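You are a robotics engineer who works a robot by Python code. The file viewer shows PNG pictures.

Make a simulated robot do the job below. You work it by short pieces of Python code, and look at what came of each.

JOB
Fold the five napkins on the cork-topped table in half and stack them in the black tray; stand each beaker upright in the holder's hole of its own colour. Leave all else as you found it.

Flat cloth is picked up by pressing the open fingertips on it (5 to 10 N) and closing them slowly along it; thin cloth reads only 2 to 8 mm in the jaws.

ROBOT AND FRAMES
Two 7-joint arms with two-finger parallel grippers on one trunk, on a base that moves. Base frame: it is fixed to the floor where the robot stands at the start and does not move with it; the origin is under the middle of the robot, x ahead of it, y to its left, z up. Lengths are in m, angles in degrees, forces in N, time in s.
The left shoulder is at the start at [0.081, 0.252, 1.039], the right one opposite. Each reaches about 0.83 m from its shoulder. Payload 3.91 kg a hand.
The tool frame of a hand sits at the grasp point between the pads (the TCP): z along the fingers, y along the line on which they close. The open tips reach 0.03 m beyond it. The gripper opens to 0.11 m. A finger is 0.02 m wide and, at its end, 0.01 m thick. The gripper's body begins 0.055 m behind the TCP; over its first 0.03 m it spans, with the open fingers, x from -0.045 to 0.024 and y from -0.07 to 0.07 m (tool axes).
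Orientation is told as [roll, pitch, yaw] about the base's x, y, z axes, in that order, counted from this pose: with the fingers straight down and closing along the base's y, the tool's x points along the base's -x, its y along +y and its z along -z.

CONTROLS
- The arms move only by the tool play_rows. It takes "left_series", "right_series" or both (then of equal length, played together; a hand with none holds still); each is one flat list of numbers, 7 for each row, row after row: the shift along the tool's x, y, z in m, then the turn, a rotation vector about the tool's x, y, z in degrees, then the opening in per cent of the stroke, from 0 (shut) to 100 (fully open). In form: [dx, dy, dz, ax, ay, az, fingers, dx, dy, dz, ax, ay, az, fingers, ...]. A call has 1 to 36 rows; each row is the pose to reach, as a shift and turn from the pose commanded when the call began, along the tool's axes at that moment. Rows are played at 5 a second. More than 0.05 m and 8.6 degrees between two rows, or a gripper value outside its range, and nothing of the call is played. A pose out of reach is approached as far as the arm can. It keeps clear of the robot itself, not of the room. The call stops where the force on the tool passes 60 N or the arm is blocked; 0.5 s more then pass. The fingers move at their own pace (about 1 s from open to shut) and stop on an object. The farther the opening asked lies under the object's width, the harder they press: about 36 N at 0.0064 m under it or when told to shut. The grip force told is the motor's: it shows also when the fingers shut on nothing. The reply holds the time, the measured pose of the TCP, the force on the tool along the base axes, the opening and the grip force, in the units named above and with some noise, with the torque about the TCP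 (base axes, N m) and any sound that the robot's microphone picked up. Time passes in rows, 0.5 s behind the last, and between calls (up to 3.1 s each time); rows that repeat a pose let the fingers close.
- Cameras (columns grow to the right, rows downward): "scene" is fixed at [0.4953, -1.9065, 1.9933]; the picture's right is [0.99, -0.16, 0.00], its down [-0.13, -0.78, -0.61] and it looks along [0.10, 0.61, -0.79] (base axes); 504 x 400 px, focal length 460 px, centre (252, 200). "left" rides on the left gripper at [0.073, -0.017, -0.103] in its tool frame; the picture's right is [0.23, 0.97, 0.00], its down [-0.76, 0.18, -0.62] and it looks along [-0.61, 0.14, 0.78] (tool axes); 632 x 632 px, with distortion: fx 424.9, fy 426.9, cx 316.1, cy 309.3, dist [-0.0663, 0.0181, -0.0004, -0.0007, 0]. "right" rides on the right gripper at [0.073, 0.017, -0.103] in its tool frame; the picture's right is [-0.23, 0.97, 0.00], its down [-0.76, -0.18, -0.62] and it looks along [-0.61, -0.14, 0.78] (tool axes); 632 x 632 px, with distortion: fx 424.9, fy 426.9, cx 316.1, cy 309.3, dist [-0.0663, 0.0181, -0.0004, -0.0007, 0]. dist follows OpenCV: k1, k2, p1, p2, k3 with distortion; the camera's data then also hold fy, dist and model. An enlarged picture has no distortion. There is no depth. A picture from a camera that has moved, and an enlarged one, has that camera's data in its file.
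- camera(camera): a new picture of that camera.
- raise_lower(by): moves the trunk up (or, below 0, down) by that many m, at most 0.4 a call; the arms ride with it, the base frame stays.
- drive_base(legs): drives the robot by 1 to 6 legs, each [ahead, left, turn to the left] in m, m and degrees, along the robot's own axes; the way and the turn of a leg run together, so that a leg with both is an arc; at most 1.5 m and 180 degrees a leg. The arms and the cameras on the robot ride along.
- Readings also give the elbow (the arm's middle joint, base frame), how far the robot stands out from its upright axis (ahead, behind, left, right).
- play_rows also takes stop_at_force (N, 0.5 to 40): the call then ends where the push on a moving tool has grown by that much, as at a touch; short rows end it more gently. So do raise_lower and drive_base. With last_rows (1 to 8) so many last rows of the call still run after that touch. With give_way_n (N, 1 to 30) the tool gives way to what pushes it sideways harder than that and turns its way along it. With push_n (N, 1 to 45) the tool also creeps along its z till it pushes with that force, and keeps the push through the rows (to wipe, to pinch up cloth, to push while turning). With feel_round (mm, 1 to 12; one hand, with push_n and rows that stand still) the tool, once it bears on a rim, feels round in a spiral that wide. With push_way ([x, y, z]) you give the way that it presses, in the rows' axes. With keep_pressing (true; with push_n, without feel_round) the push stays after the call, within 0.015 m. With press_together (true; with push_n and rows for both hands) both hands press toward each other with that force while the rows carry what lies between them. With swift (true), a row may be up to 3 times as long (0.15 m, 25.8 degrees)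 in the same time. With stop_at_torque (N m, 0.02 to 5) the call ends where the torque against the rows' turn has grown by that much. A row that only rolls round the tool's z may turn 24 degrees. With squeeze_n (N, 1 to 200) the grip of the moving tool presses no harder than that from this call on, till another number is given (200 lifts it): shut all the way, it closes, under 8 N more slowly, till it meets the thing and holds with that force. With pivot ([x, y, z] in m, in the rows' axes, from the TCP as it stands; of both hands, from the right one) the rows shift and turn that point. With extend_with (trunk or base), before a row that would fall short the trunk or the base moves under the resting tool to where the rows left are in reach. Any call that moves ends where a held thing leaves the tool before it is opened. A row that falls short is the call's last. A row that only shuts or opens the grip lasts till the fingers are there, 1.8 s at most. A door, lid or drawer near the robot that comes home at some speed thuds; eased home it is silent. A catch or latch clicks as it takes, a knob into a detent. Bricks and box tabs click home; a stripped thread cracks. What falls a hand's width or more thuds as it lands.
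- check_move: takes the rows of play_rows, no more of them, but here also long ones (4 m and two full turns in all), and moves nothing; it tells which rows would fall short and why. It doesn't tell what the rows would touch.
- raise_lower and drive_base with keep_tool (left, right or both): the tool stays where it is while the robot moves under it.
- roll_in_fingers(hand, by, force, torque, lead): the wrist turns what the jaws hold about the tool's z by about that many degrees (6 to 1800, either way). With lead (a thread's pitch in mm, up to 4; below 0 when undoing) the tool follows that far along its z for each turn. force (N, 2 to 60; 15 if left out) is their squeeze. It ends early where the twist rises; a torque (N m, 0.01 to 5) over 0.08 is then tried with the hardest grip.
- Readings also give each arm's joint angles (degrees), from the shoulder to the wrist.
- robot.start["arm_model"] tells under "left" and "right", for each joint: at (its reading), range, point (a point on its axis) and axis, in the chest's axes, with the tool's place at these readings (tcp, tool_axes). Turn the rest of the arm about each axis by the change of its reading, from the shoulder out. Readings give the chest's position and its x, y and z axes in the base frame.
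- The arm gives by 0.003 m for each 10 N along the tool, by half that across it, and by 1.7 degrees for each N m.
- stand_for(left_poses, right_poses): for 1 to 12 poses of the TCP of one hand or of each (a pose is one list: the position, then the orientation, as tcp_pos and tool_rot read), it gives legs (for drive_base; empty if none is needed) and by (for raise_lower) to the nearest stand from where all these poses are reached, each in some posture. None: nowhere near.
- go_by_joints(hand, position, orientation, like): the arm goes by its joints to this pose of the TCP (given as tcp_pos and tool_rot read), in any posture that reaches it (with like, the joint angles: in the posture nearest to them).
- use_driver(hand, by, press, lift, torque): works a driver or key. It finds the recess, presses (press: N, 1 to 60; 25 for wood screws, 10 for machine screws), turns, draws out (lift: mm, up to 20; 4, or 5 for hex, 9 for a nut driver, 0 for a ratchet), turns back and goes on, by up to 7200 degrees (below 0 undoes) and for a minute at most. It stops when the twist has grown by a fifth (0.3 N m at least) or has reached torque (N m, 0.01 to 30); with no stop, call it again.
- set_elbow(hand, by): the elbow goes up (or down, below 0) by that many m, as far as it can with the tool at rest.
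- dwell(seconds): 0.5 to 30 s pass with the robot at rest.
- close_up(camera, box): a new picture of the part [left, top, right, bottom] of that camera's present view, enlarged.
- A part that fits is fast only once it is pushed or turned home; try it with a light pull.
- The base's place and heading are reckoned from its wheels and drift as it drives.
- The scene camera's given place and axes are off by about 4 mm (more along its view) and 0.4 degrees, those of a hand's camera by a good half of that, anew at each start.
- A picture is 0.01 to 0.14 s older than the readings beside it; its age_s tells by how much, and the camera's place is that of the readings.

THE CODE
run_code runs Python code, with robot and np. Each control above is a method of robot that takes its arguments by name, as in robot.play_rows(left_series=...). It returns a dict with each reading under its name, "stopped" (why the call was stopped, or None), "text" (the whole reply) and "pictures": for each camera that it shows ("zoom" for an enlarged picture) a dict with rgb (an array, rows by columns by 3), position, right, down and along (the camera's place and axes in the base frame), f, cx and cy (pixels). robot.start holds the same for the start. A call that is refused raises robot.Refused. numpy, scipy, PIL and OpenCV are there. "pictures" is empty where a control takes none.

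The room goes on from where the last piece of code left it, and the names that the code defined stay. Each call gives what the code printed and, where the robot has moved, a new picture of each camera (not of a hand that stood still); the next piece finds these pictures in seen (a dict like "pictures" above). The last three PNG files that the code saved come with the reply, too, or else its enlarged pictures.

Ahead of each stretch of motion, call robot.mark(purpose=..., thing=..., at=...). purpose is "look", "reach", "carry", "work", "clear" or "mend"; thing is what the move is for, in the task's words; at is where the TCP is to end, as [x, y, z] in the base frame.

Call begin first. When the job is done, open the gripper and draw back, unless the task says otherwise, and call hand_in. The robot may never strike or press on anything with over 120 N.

Request:
begin()

```text
The code runs in /workdir/runs/start0.
time_s: 0.0
left_tcp_pos: [0.4233, -0.0661, 0.9783]
left_tool_rot: [0.3, 0.2, -0.1]
left_ft_force: [0.0, 0.0, 0.0]
left_moment: [0.0, 0.0, 0.0]
left_grip_width: 0.11
left_grip_force: 0.1
left_joint angles: [138.5, 2.7, -83.8, 92.5, 105.4, -96.3, 91.3]
left_elbow: [0.402, 0.238, 1.128]
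right_tcp_pos: [0.306, -0.4048, 0.9809]
right_tool_rot: [0.0, 0.2, 0.0]
right_ft_force: [0.0, 0.0, 0.0]
right_moment: [0.0, 0.0, 0.0]
right_grip_width: 0.11
right_grip_force: 0.1
right_joint angles: [-54.5, 86.5, 117.4, 134.6, 111.6, -110.6, 45.0]
right_elbow: [0.0862, -0.5861, 1.053]
trunk travel left (down, up): [-0.3, 0.214]
robot x, y, heading: [-0.0015, -0.0008, 0.1]
stands out: [0.49, 0.32, 0.31, 0.66]
chest position: [0.0639, 0.0001, 1.0502]
chest axes: [[0.833, 0.0, -0.5532], [0.0, 1.0, 0.0], [0.5532, 0.0, 0.833]]
at 0 s; pictures: scene, right, left
```

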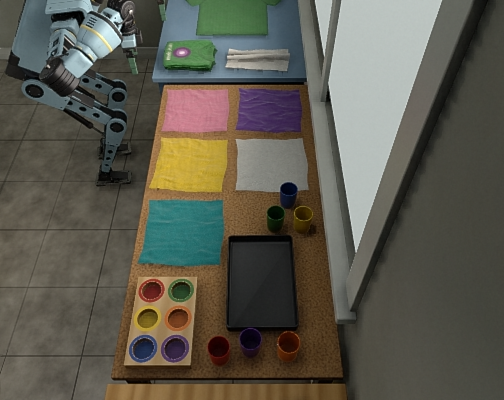

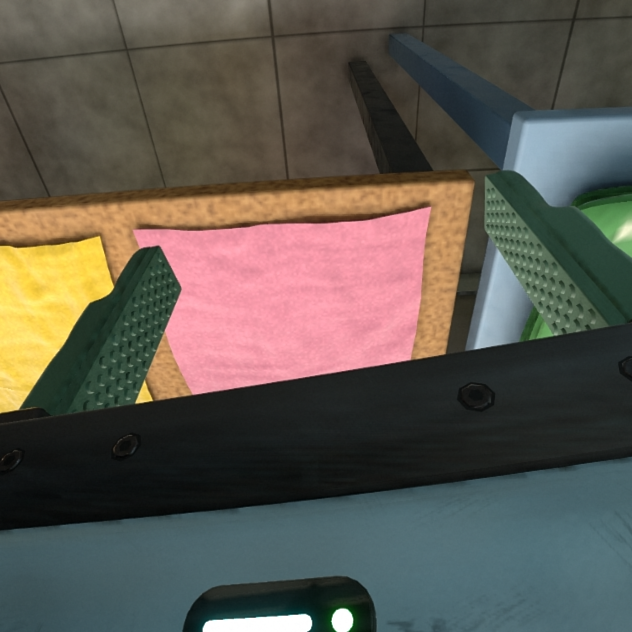

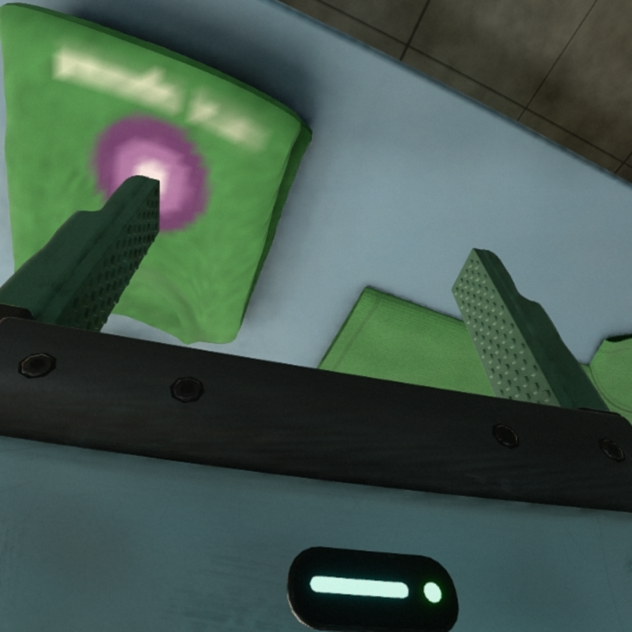

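```python
import json
from PIL import Image
print(robot.start.keys())
for k,v in robot.start.items():
    if k!='pictures': print(k, v)
for k,p in robot.start['pictures'].items():
    print(k,{a:b for a,b in p.items() if a!='rgb'})
z=robot.close_up(camera='scene',box=[110,70,350,260])
Image.fromarray(z['pictures']['zoom']['rgb']).save('z1.png')
print({a:b for a,b in z['pictures']['zoom'].items() if a!='rgb'}, z['pictures']['zoom']['rgb'].shape)
z2=robot.close_up(camera='scene',box=[110,210,350,400])
Image.fromarray(z2['pictures']['zoom']['rgb']).save('z2.png')
z3=robot.close_up(camera='scene',box=[0,0,252,200])
Image.fromarray(z3['pictures']['zoom']['rgb']).save('z3.png')
```

```text
dict_keys(['stopped', 'text', 'time_s', 'left_tcp_pos', 'left_tool_rot', 'left_ft_force', 'left_moment', 'left_grip_width', 'left_grip_force', 'left_joint angles', 'left_elbow', 'right_tcp_pos', 'right_tool_rot', 'right_ft_force', 'right_moment', 'right_grip_width', 'right_grip_force', 'right_joint angles', 'right_elbow', 'trunk travel left (down, up)', 'robot x, y, heading', 'stands out', 'chest position', 'chest axes', 'pictures', 'arm_model'])
stopped None
text time_s: 0.0
left_tcp_pos: [0.4233, -0.0661, 0.9783]
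left_tool_rot: [0.3, 0.2, -0.1]
left_ft_force: [0.0, 0.0, 0.0]
left_moment: [0.0, 0.0, 0.0]
left_grip_width: 0.11
left_grip_force: 0.1
left_joint angles: [138.5, 2.7, -83.8, 92.5, 105.4, -96.3, 91.3]
left_elbow: [0.402, 0.238, 1.128]
right_tcp_pos: [0.306, -0.4048, 0.9809]
right_tool_rot: [0.0, 0.2, 0.0]
right_ft_force: [0.0, 0.0, 0.0]
right_moment: [0.0, 0.0, 0.0]
right_grip_width: 0.11
right_grip_force: 0.1
right_joint angles: [-54.5, 86.5, 117.4, 134.6, 111.6, -110.6, 45.0]
right_elbow: [0.0862, -0.5861, 1.053]
trunk travel left (down, up): [-0.3, 0.214]
robot x, y, heading: [-0.0015, -0.0008, 0.1]
stands out: [0.49, 0.32, 0.31, 0.66]
chest position: [0.0639, 0.0001, 1.0502]
chest axes: [[0.833, 0.0, -0.5532], [0.0, 1.0, 0.0], [0.5532, 0.0, 0.833]]
time_s 0.0
left_tcp_pos [0.4233, -0.0661, 0.9783]
left_tool_rot [0.3, 0.2, -0.1]
left_ft_force [0.0, 0.0, 0.0]
left_moment [0.0, 0.0, 0.0]
left_grip_width 0.11
left_grip_force 0.1
left_joint angles [138.5, 2.7, -83.8, 92.5, 105.4, -96.3, 91.3]
left_elbow [0.402, 0.238, 1.128]
right_tcp_pos [0.306, -0.4048, 0.9809]
right_tool_rot [0.0, 0.2, 0.0]
right_ft_force [0.0, 0.0, 0.0]
right_moment [0.0, 0.0, 0.0]
right_grip_width 0.11
right_grip_force 0.1
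right_joint angles [-54.5, 86.5, 117.4, 134.6, 111.6, -110.6, 45.0]
right_elbow [0.0862, -0.5861, 1.053]
trunk travel left (down, up) [-0.3, 0.214]
robot x, y, heading [-0.0015, -0.0008, 0.1]
stands out [0.49, 0.32, 0.31, 0.66]
chest position [0.0639, 0.0001, 1.0502]
chest axes [[0.833, 0.0, -0.5532], [0.0, 1.0, 0.0], [0.5532, 0.0, 0.833]]
arm_model {'left': {'at': [138.46, 2.75, -83.8, 92.53, 105.39, -96.3, 91.29], 'range': [[-66.0, 170.0], [-23.0, 147.0], [-147.0, 147.0], [2.0, 144.0], [-164.0, 164.0], [-115.0, 115.0], [-172.0, 172.0]], 'point': [[0.02, 0.182, 0.0], [0.02, 0.252, 0.0], [0.0861, 0.2568, 0.0746], [0.239, 0.2382, 0.252], [0.251, 0.1406, 0.2819], [0.2346, -0.0671, 0.2974], [0.2649, -0.0669, 0.2515]], 'axis': [[0.0, -1.0, 0.0], [-0.7485, 0.0, 0.6631], [-0.6624, -0.0479, -0.7477], [0.7476, -0.1079, -0.6554], [0.0785, 0.9942, -0.0742], [-0.8343, 0.0248, -0.5507], [-0.551, -0.0047, 0.8345]], 'slides': [False, False, False, False, False, False, False], 'tcp': [0.3393, -0.0662, 0.1388], 'tool_axes': [[-0.8345, 0.0022, -0.551], [-0.0007, 1.0, 0.0051], [0.551, 0.0047, -0.8345]]}, 'right': {'at': [-54.51, 86.48, 117.41, 134.65, 111.63, -110.6, 45.03], 'range': [[-66.0, 170.0], [-23.0, 147.0], [-147.0, 147.0], [2.0, 144.0], [-164.0, 164.0], [-115.0, 115.0], [-172.0, 172.0]], 'point': [[0.02, -0.182, 0.0], [0.02, -0.252, 0.0], [0.015, -0.3517, -0.0036], [0.017, -0.5858, 0.0148], [0.0607, -0.5431, 0.0974], [0.1356, -0.4047, 0.2348], [0.1658, -0.4047, 0.1889]], 'axis': [[0.0, -1.0, 0.0], [-0.5805, 0.0, 0.8142], [-0.05, -0.9981, -0.0357], [-0.8895, 0.0283, 0.4561], [0.3583, 0.6626, 0.6577], [0.5916, -0.7061, 0.3891], [0.55, 0.0006, -0.8352]], 'slides': [False, False, False, False, False, False, False], 'tcp': [0.2401, -0.4046, 0.0762], 'tool_axes': [[-0.8352, -0.0008, -0.55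], [-0.001, 1.0, 0.0], [0.55, 0.0006, -0.8352]]}}
scene {'position': array([ 0.4953, -1.9065,  1.9933]), 'right': array([ 0.9869, -0.1614,  0.    ]), 'down': array([-0.1273, -0.7786, -0.6145]), 'along': array([ 0.0992,  0.6065, -0.7889]), 'f': 460.0, 'cx': 252.0, 'cy': 200.0, 'age_s': 0.037}
right {'position': array([ 0.233 , -0.3874,  1.0836]), 'right': array([0.2267, 0.9739, 0.    ]), 'down': array([ 0.7638, -0.1778,  0.6205]), 'along': array([ 0.6043, -0.1407, -0.7843]), 'f': 424.9, 'cx': 316.1, 'cy': 309.3, 'fy': 426.9, 'dist': array([-0.0663,  0.0181, -0.0004, -0.0007,  0.    ]), 'model': 'radial', 'age_s': 0.028}
left {'position': array([ 0.3506, -0.0829,  1.0809]), 'right': array([-0.2248,  0.9744,  0.0054]), 'down': array([0.7634, 0.1726, 0.6224]), 'along': array([ 0.6055,  0.144 , -0.7827]), 'f': 424.9, 'cx': 316.1, 'cy': 309.3, 'fy': 426.9, 'dist': array([-0.0663,  0.0181, -0.0004, -0.0007,  0.    ]), 'model': 'radial', 'age_s': 0.041}
{'position': array([ 0.4953, -1.9065,  1.9933]), 'right': array([ 0.9869, -0.1614,  0.    ]), 'down': array([-0.1273, -0.7786, -0.6145]), 'along': array([ 0.0992,  0.6065, -0.7889]), 'f': 966.0, 'cx': 298.2, 'cy': 273.5, 'age_s': 0.037} (400, 504, 3)
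at 0 s; pictures: z1.png, z2.png, z3.png
```

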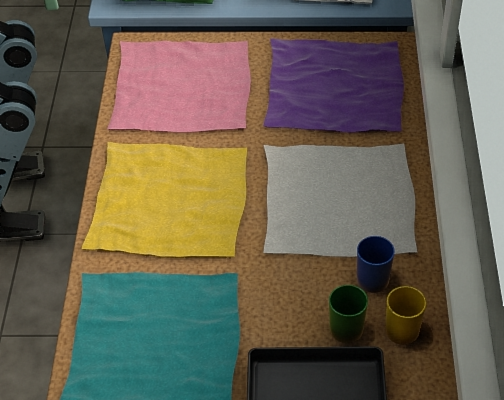

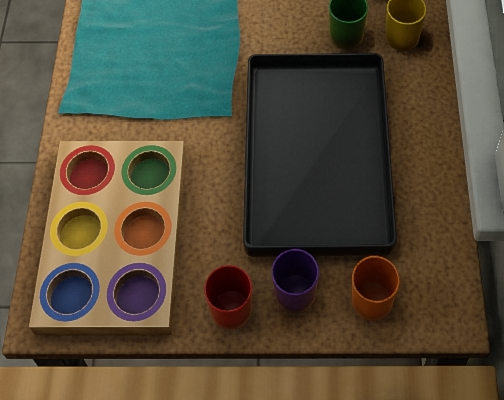

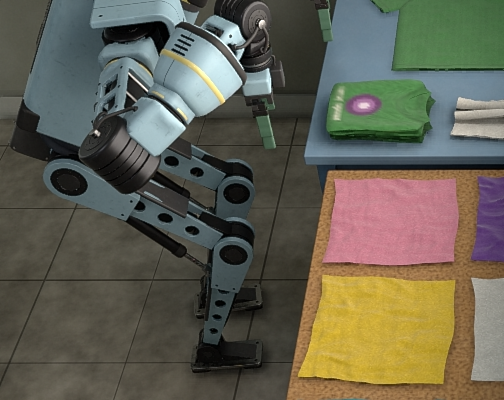

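```python
import cv2
from scipy.spatial.transform import Rotation as Rot
np.set_printoptions(precision=4,suppress=True,linewidth=160)
def ray(p,u,v):
    if 'dist' in p and p.get('dist') is not None and np.any(p['dist']):
        K=np.array([[p['f'],0,p['cx']],[0,p.get('fy',p['f']),p['cy']],[0,0,1]])
        x,y=cv2.undistortPoints(np.array([[[u,v]]],float),K,np.array(p['dist'],float))[0,0]
    else:
        x=(u-p['cx'])/p['f']; y=(v-p['cy'])/p.get('fy',p['f'])
    d=x*np.array(p['right'])+y*np.array(p['down'])+np.array(p['along'])
    return np.array(p['position'],float), d/np.linalg.norm(d)
def onz(p,u,v,z):
    o,d=ray(p,u,v); return o+d*(z-o[2])/d[2]
def proj(p,P):
    q=np.array(P,float)-p['position']
    c=np.array([q@p['right'],q@p['down'],q@p['along']])
    if 'dist' in p and p.get('dist') is not None and np.any(p['dist']):
        K=np.array([[p['f'],0,p['cx']],[0,p.get('fy',p['f']),p['cy']],[0,0,1]])
        return cv2.projectPoints(c.reshape(1,3),np.zeros(3),np.zeros(3),K,np.array(p['dist'],float))[0][0,0]
    return np.array([p['cx']+p['f']*c[0]/c[2],p['cy']+p.get('fy',p['f'])*c[1]/c[2]])
def tri(*rs):
    A=np.zeros((3,3));b=np.zeros(3)
    for o,d in rs:
        M=np.eye(3)-np.outer(d,d);A+=M;b+=M@o
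    P=np.linalg.solve(A,b)
    return P,[float(np.linalg.norm(np.cross(P-o,d))) for o,d in rs]
def zoom(cam,box,name=None,scale=1):
    p=robot.close_up(camera=cam,box=box)['pictures']['zoom']
    if name:
        im=Image.fromarray(p['rgb'])
        if scale!=1: im=im.resize((int(im.width*scale),int(im.height*scale)),Image.LANCZOS)
        im.save(name)
    return p
S0=robot.start['pictures']
za=zoom('scene',[150,75,240,147],'za.png',2)
zb=zoom('right',[380,140,520,280],'zb.png')
zc=zoom('right',[60,180,200,320],'zc.png')
```

```text
at 0 s; pictures: za.png, zb.png, zc.png
```

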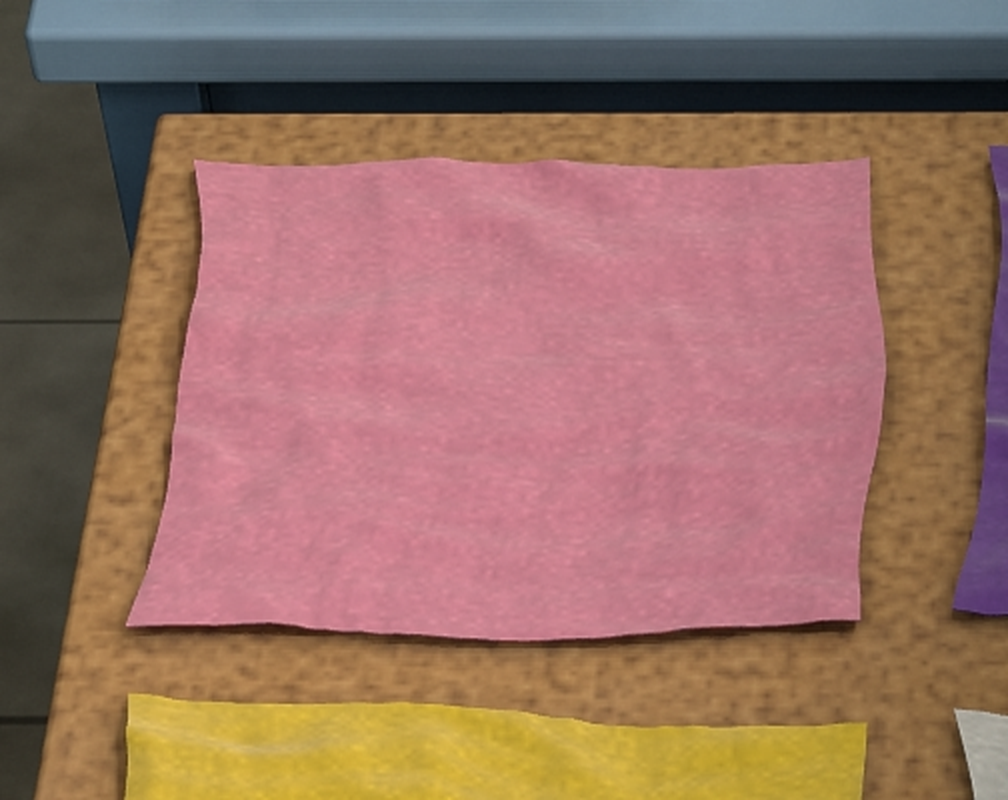

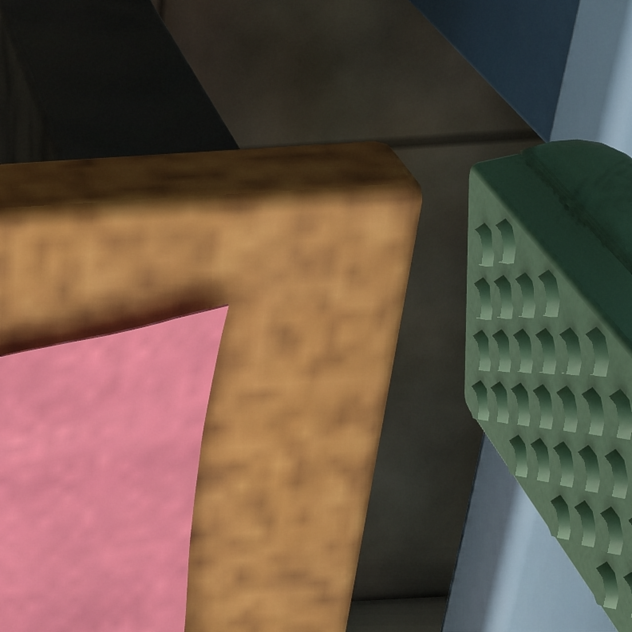

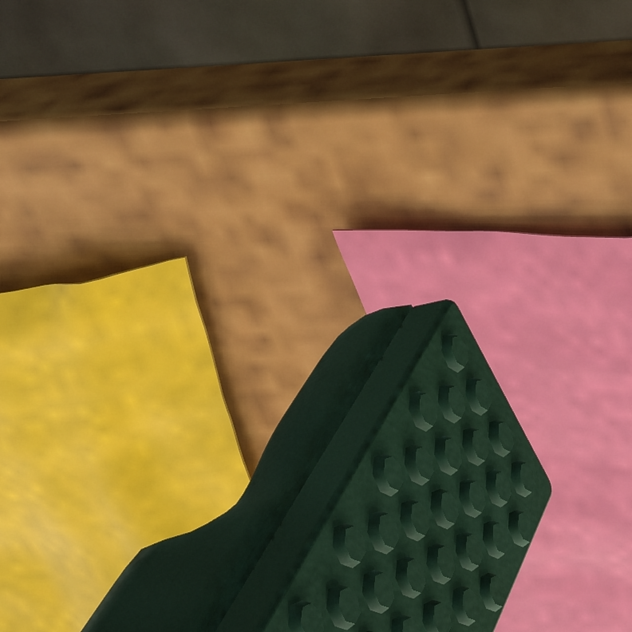

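```python
print(tri(ray(za,195/2,160/2),ray(zb,228,306)))
print(tri(ray(za,127/2,626/2),ray(zc,333,230)))
print(tri(ray(za,129/2,694/2),ray(zc,186,257)))
print(tri(ray(za,160/2,115/2),ray(zb,421,195)))
```

```text
(array([ 0.3958, -0.3301,  0.7662]), [0.00042569419051205986, 0.0004256941905121474])
(array([ 0.3602, -0.5762,  0.7644]), [0.00044758150634527, 0.000447581506345375])
(array([ 0.3595, -0.608 ,  0.7628]), [0.0006185092848943177, 0.000618509284894298])
(array([ 0.384 , -0.2947,  0.7615]), [0.0009495648807534088, 0.0009495648807534173])
at 0 s; pictures: none, as the robot has not moved
```

```python
TZ=0.760
from PIL import ImageDraw
def mosaic(box=(100,60,364,400),step=84):
    ps=[]
    for v in range(box[1],box[3],66):
        for u in range(box[0],box[2],84):
            v0=min(v,400-70); 
            ps.append(robot.close_up(camera='scene',box=[u-2,v0,u+86,v0+70])['pictures']['zoom'])
    return ps
def projN(p,P):
    q=P-p['position']
    c=np.stack([q@p['right'],q@p['down'],q@p['along']],-1)
    x=c[...,0]/c[...,2]; y=c[...,1]/c[...,2]
    if p.get('dist') is not None and np.any(p['dist']):
        k1,k2,p1,p2,k3=p['dist']; r2=x*x+y*y; k=1+k1*r2+k2*r2*r2
        x,y=x*k+2*p1*x*y+p2*(r2+2*x*x), y*k+p1*(r2+2*y*y)+2*p2*x*y
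    return p['cx']+p['f']*x,p['cy']+p.get('fy',p['f'])*y,c[...,2]
# corners of table
sc=S0['scene']
for uv in [(164,85),(307,85),(111,379),(343,379)]:
    print(onz(sc,*uv,TZ))
ps=mosaic()
print(len(ps))
```

```text
[ 0.3831 -0.2912  0.76  ]
[ 0.9787 -0.3886  0.76  ]
[ 0.192 -1.483  0.76 ]
[ 0.7891 -1.5807  0.76  ]
24
at 0 s; pictures: 029_zoom.png, 030_zoom.png, 031_zoom.png
```

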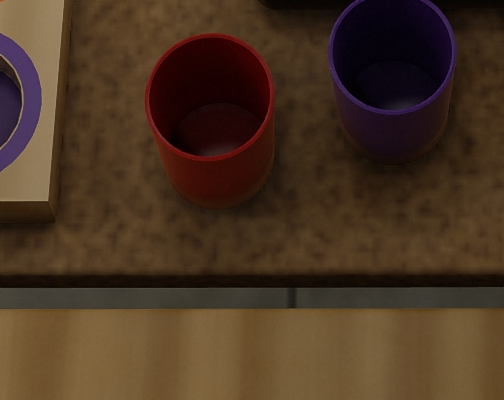

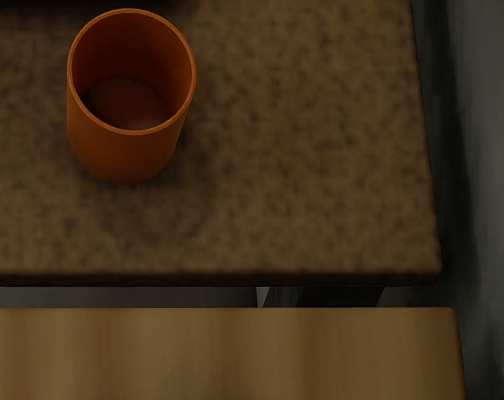

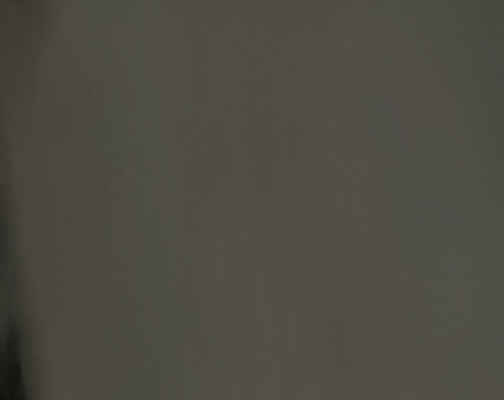

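```python
TA=np.radians(-9.2)
TO=np.array([0.3831,-0.2912,0.0])
EU=np.array([np.cos(TA),np.sin(TA),0]); EV=np.array([-np.sin(TA),np.cos(TA),0]); EZ=np.array([0,0,1.])
def T2B(u,v,z): return TO+u*EU+v*EV+z*EZ
def B2T(P):
    d=np.array(P,float)-TO; return np.array([d@EU,d@EV,d[2]])
def topview(ps,ur,vr,z=TZ,ppm=1500,grid=0.05,name=None,marks=()):
    us=np.arange(ur[0],ur[1],1/ppm); vs=np.arange(vr[1],vr[0],-1/ppm)
    U,V=np.meshgrid(us,vs)
    P=TO+U[...,None]*EU+V[...,None]*EV+z*EZ
    out=np.zeros(U.shape+(3,),np.uint8); best=np.full(U.shape,-1.0)
    for p in ps:
        x,y,zz=projN(p,P); h,w=p['rgb'].shape[:2]
        m=np.minimum(np.minimum(x,w-1-x),np.minimum(y,h-1-y)); m[zz<=0]=-1
        im=cv2.remap(p['rgb'],(x-0.5).astype(np.float32),(y-0.5).astype(np.float32),cv2.INTER_LINEAR)
        k=(m>best)&(m>0); out[k]=im[k]; best[k]=m[k]
    raw=out.copy()
    if name:
        im=Image.fromarray(out); d=ImageDraw.Draw(im,'RGBA')
        if grid:
            for u in np.arange(np.ceil(ur[0]/grid)*grid,ur[1],grid):
                x=(u-ur[0])*ppm; d.line([x,0,x,im.height],fill=(255,255,255,60)); d.text((x+2,2),'%.2f'%u,fill=(255,255,255,255))
            for v in np.arange(np.ceil(vr[0]/grid)*grid,vr[1],grid):
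                y=(vr[1]-v)*ppm; d.line([0,y,im.width,y],fill=(255,255,255,60)); d.text((2,y+2),'%.2f'%v,fill=(255,255,255,255))
        for m in marks:
            x=(m[0]-ur[0])*ppm;y=(vr[1]-m[1])*ppm; r=m[2]*ppm if len(m)>2 else 3
            d.ellipse([x-r,y-r,x+r,y+r],outline=(0,255,255,255))
        im.save(name)
    return raw
topview(ps,(-0.03,0.63),(-0.62,0.03),name='t1.png');
topview(ps,(-0.03,0.63),(-1.25,-0.55),name='t2.png');
ps0=ps
```

```text
at 0 s; pictures: t1.png, t2.png
```

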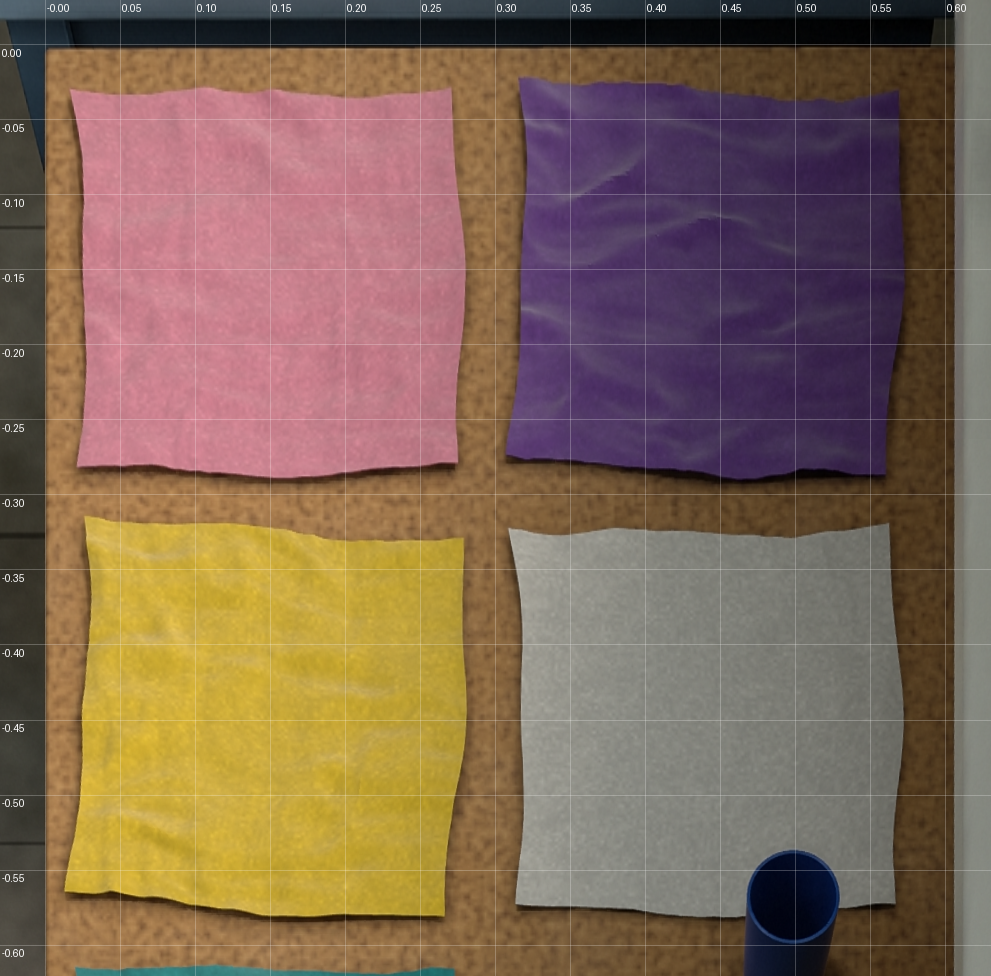

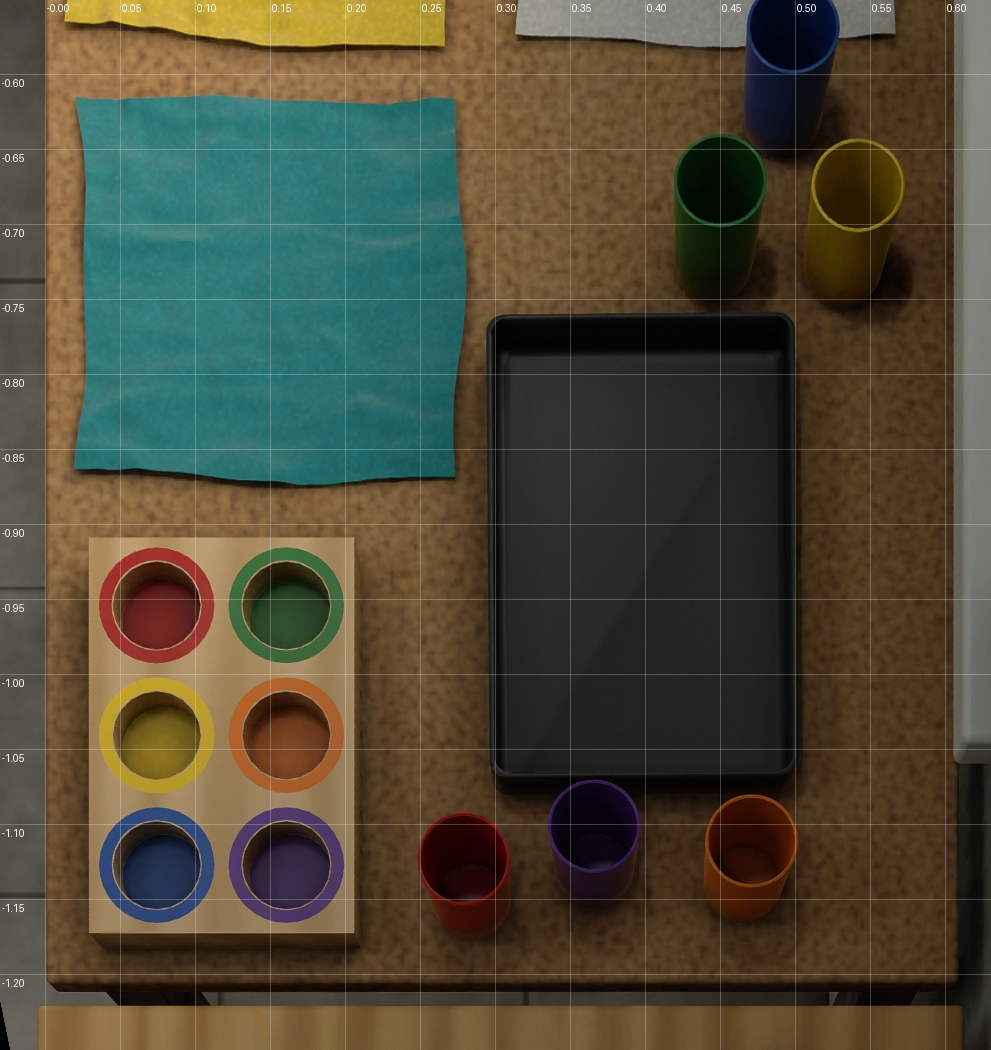

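```python
def ony(p,u,v,y):
    o,d=ray(p,u,v); return o+d*(y-o[1])/d[1]
print('toe',onz(sc,131,181,0.01),onz(sc,97,183,0.01),onz(sc,131,151,0.01))
for y in(-0.1,-0.15,-0.2): print('knee',ony(sc,126,127,y),'hip',ony(sc,35,90,y))
print('blue corner',tri(ray(sc,152.5,78),ray(S0['right'],516,115)))
print('robot in table',B2T([0,0,0]),'cam',B2T(sc['position']))
zoom('scene',[290,260,380,332],'a.png',2)
zoom('scene',[280,30,370,102],'b.png',2)
zoom('scene',[0,0,160,200],'c.png',2);
```

```text
toe [ 0.0923 -0.1373  0.01  ] [-0.0965 -0.1213  0.01  ] [0.0927 0.1    0.01  ]
knee [ 0.1432 -0.1     0.3802] hip [-0.2032 -0.1     0.6585]
knee [ 0.1529 -0.15    0.4248] hip [-0.1838 -0.15    0.6955]
knee [ 0.1627 -0.2     0.4695] hip [-0.1645 -0.2     0.7324]
blue corner (array([ 0.3367, -0.2694,  0.7822]), [0.003689924957994069, 0.0036899249579942697])
robot in table [-0.4247  0.2262  0.    ] cam [ 0.369  -1.5766  1.9933]
at 0 s; pictures: a.png, b.png, c.png
```

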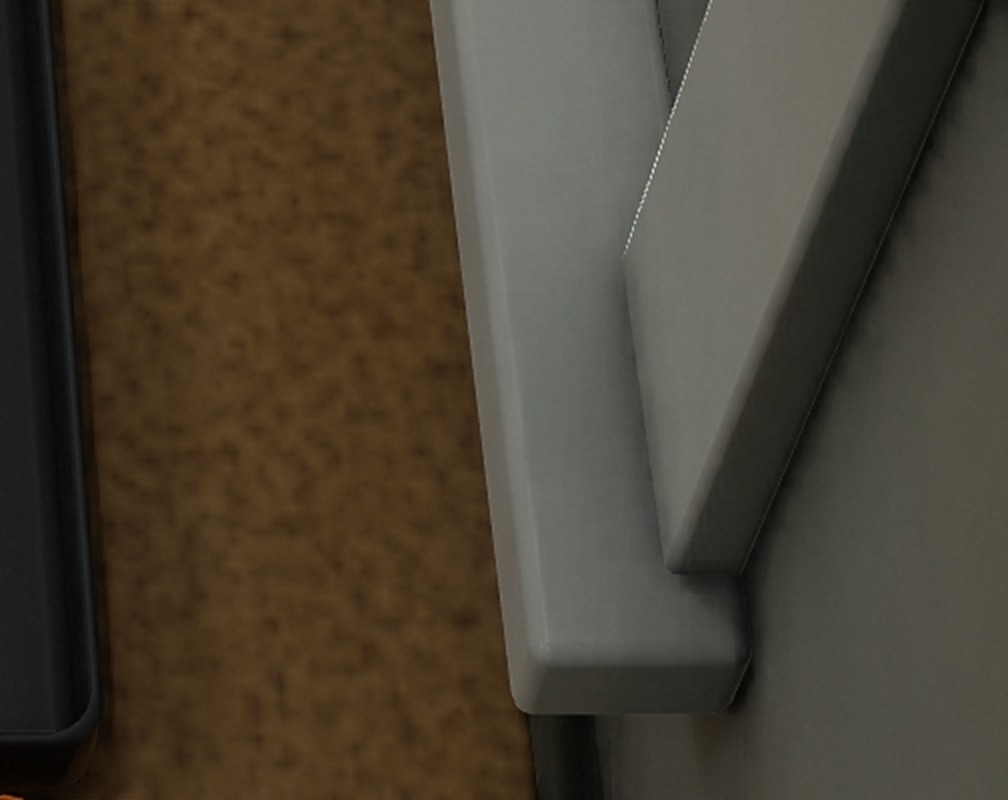

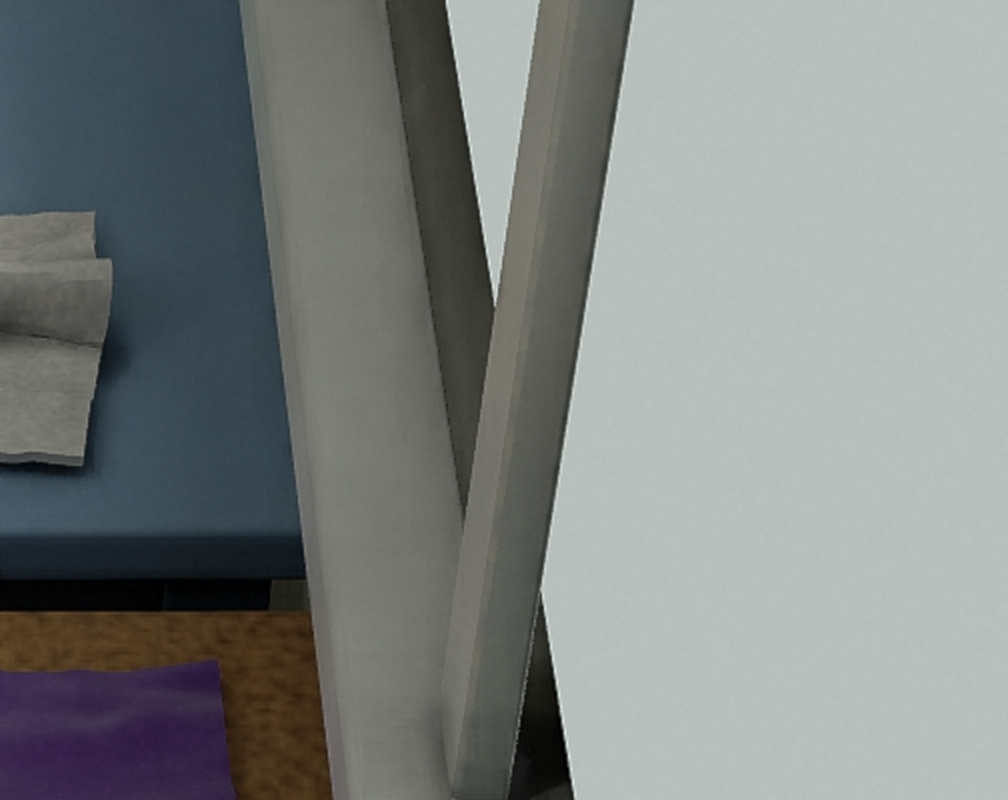

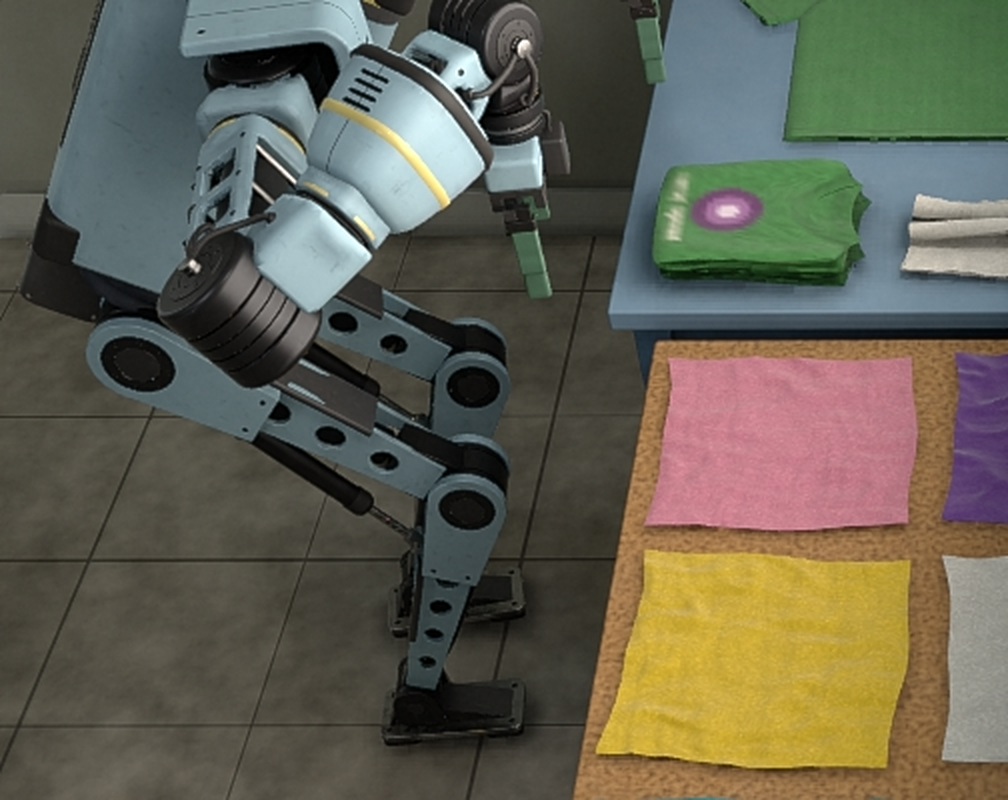

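```python
R0=np.diag([-1.,1,-1])
def rpy2R(r): return Rot.from_euler('xyz',r,degrees=True).as_matrix()@R0
def R2rpy(R): return Rot.from_matrix(R@R0).as_euler('xyz',degrees=True)
ST=dict(robot.start)
def upd(r,show=True):
    for k,v in r.items():
        if k not in('pictures','text'): ST[k]=v
    if show:
        print('t',r.get('time_s'),'stopped',r.get('stopped'))
        for h in('left','right'):
            if h+'_tcp_pos' in r:
                print(' ',h,'T',B2T(r[h+'_tcp_pos']),'rot',r[h+'_tool_rot'],'F',r.get(h+'_ft_force'),'M',r.get(h+'_moment'),'w',r.get(h+'_grip_width'),r.get(h+'_grip_force'),'q',r.get(h+'_joint angles'),'elb',r.get(h+'_elbow'))
        if 'robot x, y, heading' in r:
            b=r['robot x, y, heading']; print('  base',b,B2T([b[0],b[1],0])[:2],'chest',r.get('chest position'))
        known=('time_s','left_','right_','trunk travel','robot x','stands out','chest ')
        for l in r['text'].split('\n'):
            if not l.startswith(known): print('  >',l)
    return r
def pose(h): return np.array(ST[h+'_tcp_pos'],float), rpy2R(ST[h+'_tool_rot'])
RT=Rot.from_euler('z',TA).as_matrix()
def RtoolT(yaw,tilt=0,side=0):
    """orientation in table axes: yaw about z, then fingers tilted toward +u by tilt, toward +v by side"""
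    return RT@Rot.from_euler('x',side,degrees=True).as_matrix()@Rot.from_euler('y',-tilt,degrees=True).as_matrix()@Rot.from_euler('z',yaw,degrees=True).as_matrix()@R0
def rows_from(p0,Ra,poses):
    out=[]
    for p,R,g in poses:
        out+=list(Ra.T@(np.array(p)-p0))+list(np.degrees(Rot.from_matrix(Ra.T@R).as_rotvec()))+[float(np.clip(g,0,100))]
    return [float(x) for x in out]
def slerp(Ra,Rb,s): return Ra@Rot.from_rotvec(s*Rot.from_matrix(Ra.T@Rb).as_rotvec()).as_matrix()
def ease(n,k=0.5):
    t=np.arange(1,n+1)/n
    return (1-k)*t+k*(3*t*t-2*t**3)
def line(a,b,n,k=0.5):
    return [(a[0]+(b[0]-a[0])*s,slerp(a[1],b[1],s),a[2]+(b[2]-a[2])*s) for s in ease(n,k)]
def nrows(a,b,v=0.04,w=7.5,k=0.5):
    d=np.linalg.norm(b[0]-a[0]); an=np.degrees(Rot.from_matrix(a[1].T@b[1]).magnitude())
    return int(max(1,np.ceil(max(d/v,an/w)*(1+0.5*k))))
def cur(h,g=None):
    p,R=pose(h); return (p,R,ST[h+'_grip_width']/0.11*100 if g is None else g)
def series(paths):
    return {h+'_series':rows_from(*pose(h),P) for h,P in paths.items()}
def play(paths,**kw): return upd(robot.play_rows(**series(paths),**kw))
def check(paths):
    r=robot.check_move(**series(paths)); print(r['text']); return r
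def P6(p,R): return [float(x) for x in list(p)+list(R2rpy(R))]
for nm,u,v,z,t in [('pink',0.148,-0.155,0.79,0),('purple',0.44,-0.155,0.79,0),('purple up',0.44,-0.155,1.02,0),('tray',0.45,-0.93,0.92,0),('tray',0.45,-0.93,0.92,20)]:
    r=robot.stand_for(left_poses=[P6(T2B(u,v+0.1,z),RtoolT(-90,t))],right_poses=[P6(T2B(u,v-0.1,z),RtoolT(90,t))])
    print(nm,r['text'])
# relative test at the present stand
for x in (0.37,0.60,0.66,0.70):
    Pl=[(np.array([0.37,0.1,0.92]),rpy2R([0,0,-90]),40),(np.array([x,0.1,0.92]),rpy2R([0,0,-90]),40),(np.array([x,0.1,0.79]),rpy2R([0,0,-90]),40),(np.array([x,0.1,1.02]),rpy2R([0,0,-90]),40)]
    Pr=[(p*[1,-1,1],rpy2R([0,0,90]),40) for p,_,_ in Pl]
    print(x); check({'left':Pl,'right':Pr})
```

```text
pink legs: [[0.0, -0.375, 0.0]]
by: 0.0
purple legs: [[0.225, -0.6, 0.0]]
by: 0.0
purple up legs: [[0.225, -0.6, 0.0]]
by: 0.1
tray legs: [[0.3, -0.975, 0.0], [0.0, 0.0, -15.0]]
by: 0.1
tray legs: [[0.225, -0.975, 0.0], [0.0, 0.0, -15.0]]
by: 0.0
0.37
right hand would fall short: row 4 (row 4: joint 2 at its end (1 is at the shoulder); short by 0.034 m and 1.0 degrees; the last pose is in reach with the trunk moved by 0.2 m; with extend_with the robot looks for a place from which the rows are in reach)
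0.6
right hand would fall short: row 2, 3, 4 (row 2: joint 2 at its end (1 is at the shoulder); short by 0.206 m and 1.0 degrees; another posture of the arm reaches the last pose; with extend_with the robot looks for a place from which the rows are in reach)
0.66
right hand would fall short: row 2, 3, 4 (row 2: joint 2 at its end (1 is at the shoulder); short by 0.276 m and 0.0 degrees; another posture of the arm reaches the last pose; with extend_with the robot looks for a place from which the rows are in reach)
0.7
left hand would fall short: row 4 (row 4: the arm is stretched; short by 0.078 m and 0.0 degrees; no clear posture reaches the last pose from here; it does with the base 0.1 m ahead and 0.0 to the left; it does with the tool turned by [0.0, -30.0, 0.0] degrees about the base axes; with extend_with the robot looks for a place from which the rows are in reach)
right hand would fall short: row 2, 3, 4 (row 2: joint 2 at its end (1 is at the shoulder); short by 0.305 m and 1.0 degrees; no clear posture reaches the last pose from here; it does with the base 0.1 m ahead and 0.0 to the left; it does with the tool turned by [0.0, -30.0, 0.0] degrees about the base axes; with extend_with the robot looks for a place from which the rows are in reach)
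at 0 s; pictures: scene
```

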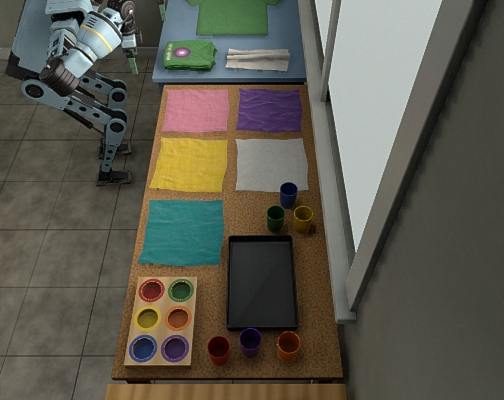

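```python
from scipy.optimize import least_squares
AM=robot.start['arm_model']
def fk(h,q):
    m=AM[h]; Rr=np.eye(3); t=np.zeros(3); pts=[]
    for i in range(7):
        a=np.array(m['axis'][i]);a=a/np.linalg.norm(a); p=np.array(m['point'][i])
        pts.append(Rr@p+t)
        Ri=Rot.from_rotvec(a*np.radians(q[i]-m['at'][i])).as_matrix()
        t=Rr@(p-Ri@p)+t; Rr=Rr@Ri
    return Rr@np.array(m['tcp'])+t, Rr@np.array(m['tool_axes']).T, np.array(pts)
CH0=(np.array(robot.start['chest position']),np.array(robot.start['chest axes']).T)
def fkb(h,q,ch=CH0):
    p,R,pts=fk(h,q); return ch[0]+ch[1]@p, ch[1]@R, ch[0]+pts@ch[1].T
for h in('left','right'):
    p,R,pts=fkb(h,AM[h]['at']); print(p,R2rpy(R),pts[3],pts[5])
def ik(h,p,R,q0,ch=CH0,w=0.0005):
    lo,hi=np.array(AM[h]['range']).T
    def f(q):
        pp,RR,_=fkb(h,q,ch)
        return np.r_[(pp-p)*100,Rot.from_matrix(RR@R.T).as_rotvec()*20,w*(q-q0)]
    s=least_squares(f,np.clip(q0,lo+1,hi-1),bounds=(lo,hi))
    return s.x,np.linalg.norm(s.fun[:6])
rng=np.random.default_rng(0)
for h,sg in(('left',1),('right',-1)):
  for x,z in ((0.37,0.79),(0.66,0.92)):
    sol=[]
    for k in range(40):
        lo,hi=np.array(AM[h]['range']).T
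        q,e=ik(h,np.array([x,0.1*sg,z]),rpy2R([0,0,-90*sg]),rng.uniform(lo,hi))
        if e<0.05: sol.append(np.r_[q,fkb(h,q)[2][3]*100])
    sol=np.array(sorted(sol,key=lambda s:s[-1])); print(h,x,z); print(np.round(sol[::2]).astype(int))
```

```text
[ 0.4233 -0.0661  0.9781] [ 0.2673  0.1529 -0.1268] [0.4024 0.2383 1.1279] [ 0.4238 -0.067   1.1682]
[ 0.3061 -0.4045  0.9809] [0.0331 0.2224 0.0468] [ 0.0862 -0.5857  1.0531] [ 0.3067 -0.4046  1.1708]
left 0.37 0.79
[[  86   28  -63  129   67 -115   -2   33   38   86]
 [  86   28  -63  129   67 -115   -2   33   38   86]
 [  98   32  -76  129   73 -103    2   35   40   92]
 [ -64  147   86  129   80  -88    6   37   41  100]
 [ 139   27 -118  129  -92   65 -172   38   38  111]]
left 0.66 0.92
[[ 113    3  -45   51   50 -115  -55   41   25  100]
 [ 113    3  -45   51   50 -115  -55   41   25  100]
 [ 118    6  -59   51   65 -109  -51   41   26  102]
 [ 119    7  -63   51 -111  108  130   41   27  103]
 [ 125    9  -78   51   84 -101  -49   41   28  106]
 [ 137    9 -104   51  -72   89  130   41   28  111]
 [ 142    7 -117   51  -61   84  128   40   27  113]
 [ 147    4 -131   51  -47   78  124   39   25  115]]
right 0.37 0.79
[[  86   28  -63  129   67 -115   -2   33  -38   86]
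 [  86   28  -63  129   67 -115   -2   33  -38   86]
 [  86   28  -63  129   67 -115   -2   33  -38   86]
 [ -64  147   86  129   80  -87    6   37  -41  100]
 [ 129   31 -108  129   84  -76    8   38  -40  106]
 [ 133   30 -111  129  -94   72 -172   38  -39  108]
 [ 140   27 -118  129  -91   65 -172   38  -38  111]]
right 0.66 0.92
[[ 113    3  -45   51 -130  115  125   41  -25  100]
 [ 113    3  -45   51   50 -115  -55   41  -25  100]
 [ 125    9  -77   51   83 -101  -49   41  -28  105]
 [ 132   10  -93   51   97  -94  -49   41  -28  109]
 [ 144    6 -122   51  -55   81  126   40  -26  114]
 [ 152   -2 -147   51  -29   73  117   39  -23  117]]
at 0 s; pictures: none, as the robot has not moved
```

```python
qt,e=ik('right',np.array([0.37,-0.1,0.93]),rpy2R([0,0,90]),np.array([125,30,-85,125,85,-95,5.]));print(qt,e)
q0=np.array(AM['right']['at'])
for s in np.linspace(0,1,11):
    p,R,pts=fkb('right',q0+(qt-q0)*s); print(round(s,1),p,R2rpy(R).round(),pts[3])
def drive_to(u,v,head=-9.2,**kw):
    b=ST['robot x, y, heading']; tgt=T2B(u,v,0)
    dth=head-b[2]; th=np.radians(b[2]+dth/2); d=tgt[:2]-np.array(b[:2])
    leg=[float(d[0]*np.cos(th)+d[1]*np.sin(th)),float(-d[0]*np.sin(th)+d[1]*np.cos(th)),float(dth)]
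    print('leg',leg)
    return upd(robot.drive_base(legs=[leg],**kw))
robot.mark(purpose='reach',thing='pink napkin',at=[float(x) for x in T2B(0.148,-0.055,0.93)])
r=drive_to(-0.225,-0.158)
```

```text
[128.3891  32.2505 -78.862  127.7089 101.6851 -98.2577   6.6999] 1.2732687285159361e-05
0.0 [ 0.3061 -0.4045  0.9809] [0. 0. 0.] [ 0.0862 -0.5857  1.0531]
0.1 [ 0.298  -0.4213  0.9684] [ 4. -0. -2.] [ 0.0582 -0.5853  1.0352]
0.2 [ 0.2954 -0.4253  0.9475] [10. -1. -2.] [ 0.0421 -0.5816  1.0006]
0.3 [ 0.3031 -0.4115  0.9235] [18. -3.  1.] [ 0.0452 -0.5737  0.9564]
0.4 [ 0.3219 -0.3779  0.9044] [26. -6.  7.] [ 0.071  -0.561   0.9126]
0.5 [ 0.3464 -0.3269  0.8974] [ 32. -11.  16.] [ 0.1183 -0.5433  0.88  ]
0.6 [ 0.3672 -0.2645  0.9042] [ 33. -17.  29.] [ 0.1808 -0.5208  0.868 ]
0.7 [ 0.3768 -0.2001  0.9189] [ 29. -21.  45.] [ 0.2487 -0.4944  0.8823]
0.8 [ 0.3743 -0.1445  0.9315] [ 20. -20.  63.] [ 0.3105 -0.4653  0.924 ]
0.9 [ 0.3678 -0.1084  0.9346] [  9. -13.  79.] [ 0.3556 -0.4348  0.989 ]
1.0 [ 0.37 -0.1   0.93] [-0. -0. 90.] [ 0.3762 -0.4045  1.0698]
leg [0.16935680355542676, -0.398214328130552, -9.299999999999999]
t 6.7 stopped stopped in leg 1: the robot was blocked (the scanner: something stands in the base's way); the commanded pose is now the measured one
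  left T [ 0.1213 -0.0169  0.9781] rot [0.3, 0.2, -5.1] F [-0.2, -0.1, -0.2] M [0.01, -0.03, 0.0] w 0.11 0.1 q [138.5, 2.7, -83.8, 92.5, 105.4, -96.3, 91.3] elb [0.505, -0.022, 1.1279]
  right T [ 0.0294 -0.363   0.9809] rot [0.0, 0.2, -4.9] F [0.2, 0.3, -0.1] M [-0.04, 0.02, 0.0] w 0.11 0.0 q [-54.5, 86.5, 117.4, 134.6, 111.6, -110.6, 45.0] elb [0.1189, -0.816, 1.053]
  base [0.0839, -0.2226, -4.9] [-0.3063  0.0199] chest [0.1475, -0.2302, 1.0502]
  > stops so far: 1
  > stopped in leg 1: the robot was blocked (the scanner: something stands in the base's way); the commanded pose is now the measured one
at 7 s; pictures: scene, right, left
```

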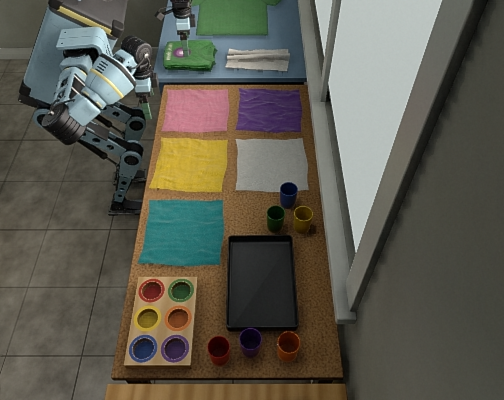

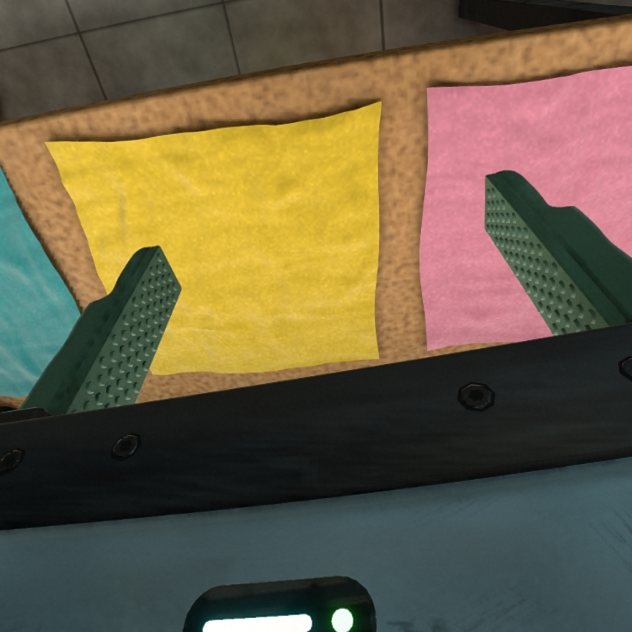

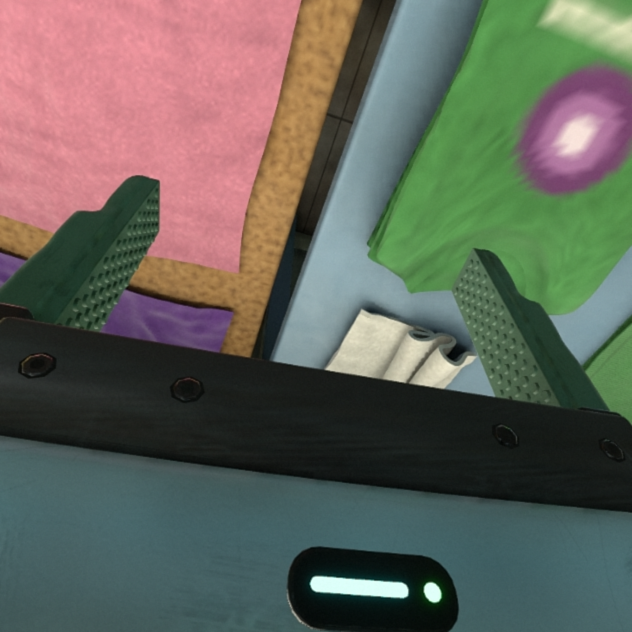

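```python
print(r['text'])
S1=seen
zoom('scene',[60,60,220,230],'a.png',2)
zoom('right',[400,0,632,120],'b.png',1)
# table legs from the start picture of the right camera
pr=S0['right']
for uv in [(350,62),(362,58),(389,37),(402,32)]:
    print(uv,B2T(onz(pr,*uv,0.0)))
for uv in [(459,0),(459,18)]:
    print(uv,B2T(onz(S1['right'],*uv,0.0)))
for uv in [(381,101),(46,141),(379,359),(428,87),(427,350)]:
    print(uv,B2T(onz(S1['right'],*uv,0.764)))
```

```text
time_s: 6.7
left_tcp_pos: [0.5001, -0.3273, 0.9781]
left_tool_rot: [0.3, 0.2, -5.1]
left_ft_force: [-0.2, -0.1, -0.2]
left_moment: [0.01, -0.03, 0.0]
left_grip_width: 0.11
left_grip_force: 0.1
left_joint angles: [138.5, 2.7, -83.8, 92.5, 105.4, -96.3, 91.3]
left_elbow: [0.505, -0.022, 1.1279]
right_tcp_pos: [0.3541, -0.6542, 0.9809]
right_tool_rot: [0.0, 0.2, -4.9]
right_ft_force: [0.2, 0.3, -0.1]
right_moment: [-0.04, 0.02, 0.0]
right_grip_width: 0.11
right_grip_force: 0.0
right_joint angles: [-54.5, 86.5, 117.4, 134.6, 111.6, -110.6, 45.0]
right_elbow: [0.1189, -0.816, 1.053]
trunk travel left (down, up): [-0.3, 0.214]
robot x, y, heading: [0.0839, -0.2226, -4.9]
stands out: [0.49, 0.32, 0.32, 0.66]
chest position: [0.1475, -0.2302, 1.0502]
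chest axes: [[0.8299, -0.0717, -0.5532], [0.0861, 0.9963, 0.0], [0.5512, -0.0476, 0.833]]
stops so far: 1
stopped in leg 1: the robot was blocked (the scanner: something stands in the base's way); the commanded pose is now the measured one
(350, 62) [ 0.0194 -0.0523  0.    ]
(362, 58) [ 0.013  -0.0251  0.    ]
(389, 37) [-0.0249  0.0347  0.    ]
(402, 32) [-0.0328  0.0629  0.    ]
(459, 0) [ 0.0279 -0.056   0.    ]
(459, 18) [ 0.0609 -0.055   0.    ]
(381, 101) [ 0.029  -0.3167  0.764 ]
(46, 141) [ 0.0157 -0.5654  0.764 ]
(379, 359) [ 0.2812 -0.3345  0.764 ]
(428, 87) [ 0.0245 -0.2839  0.764 ]
(427, 350) [ 0.276 -0.284  0.764]
at 7 s; pictures: a.png, b.png
```

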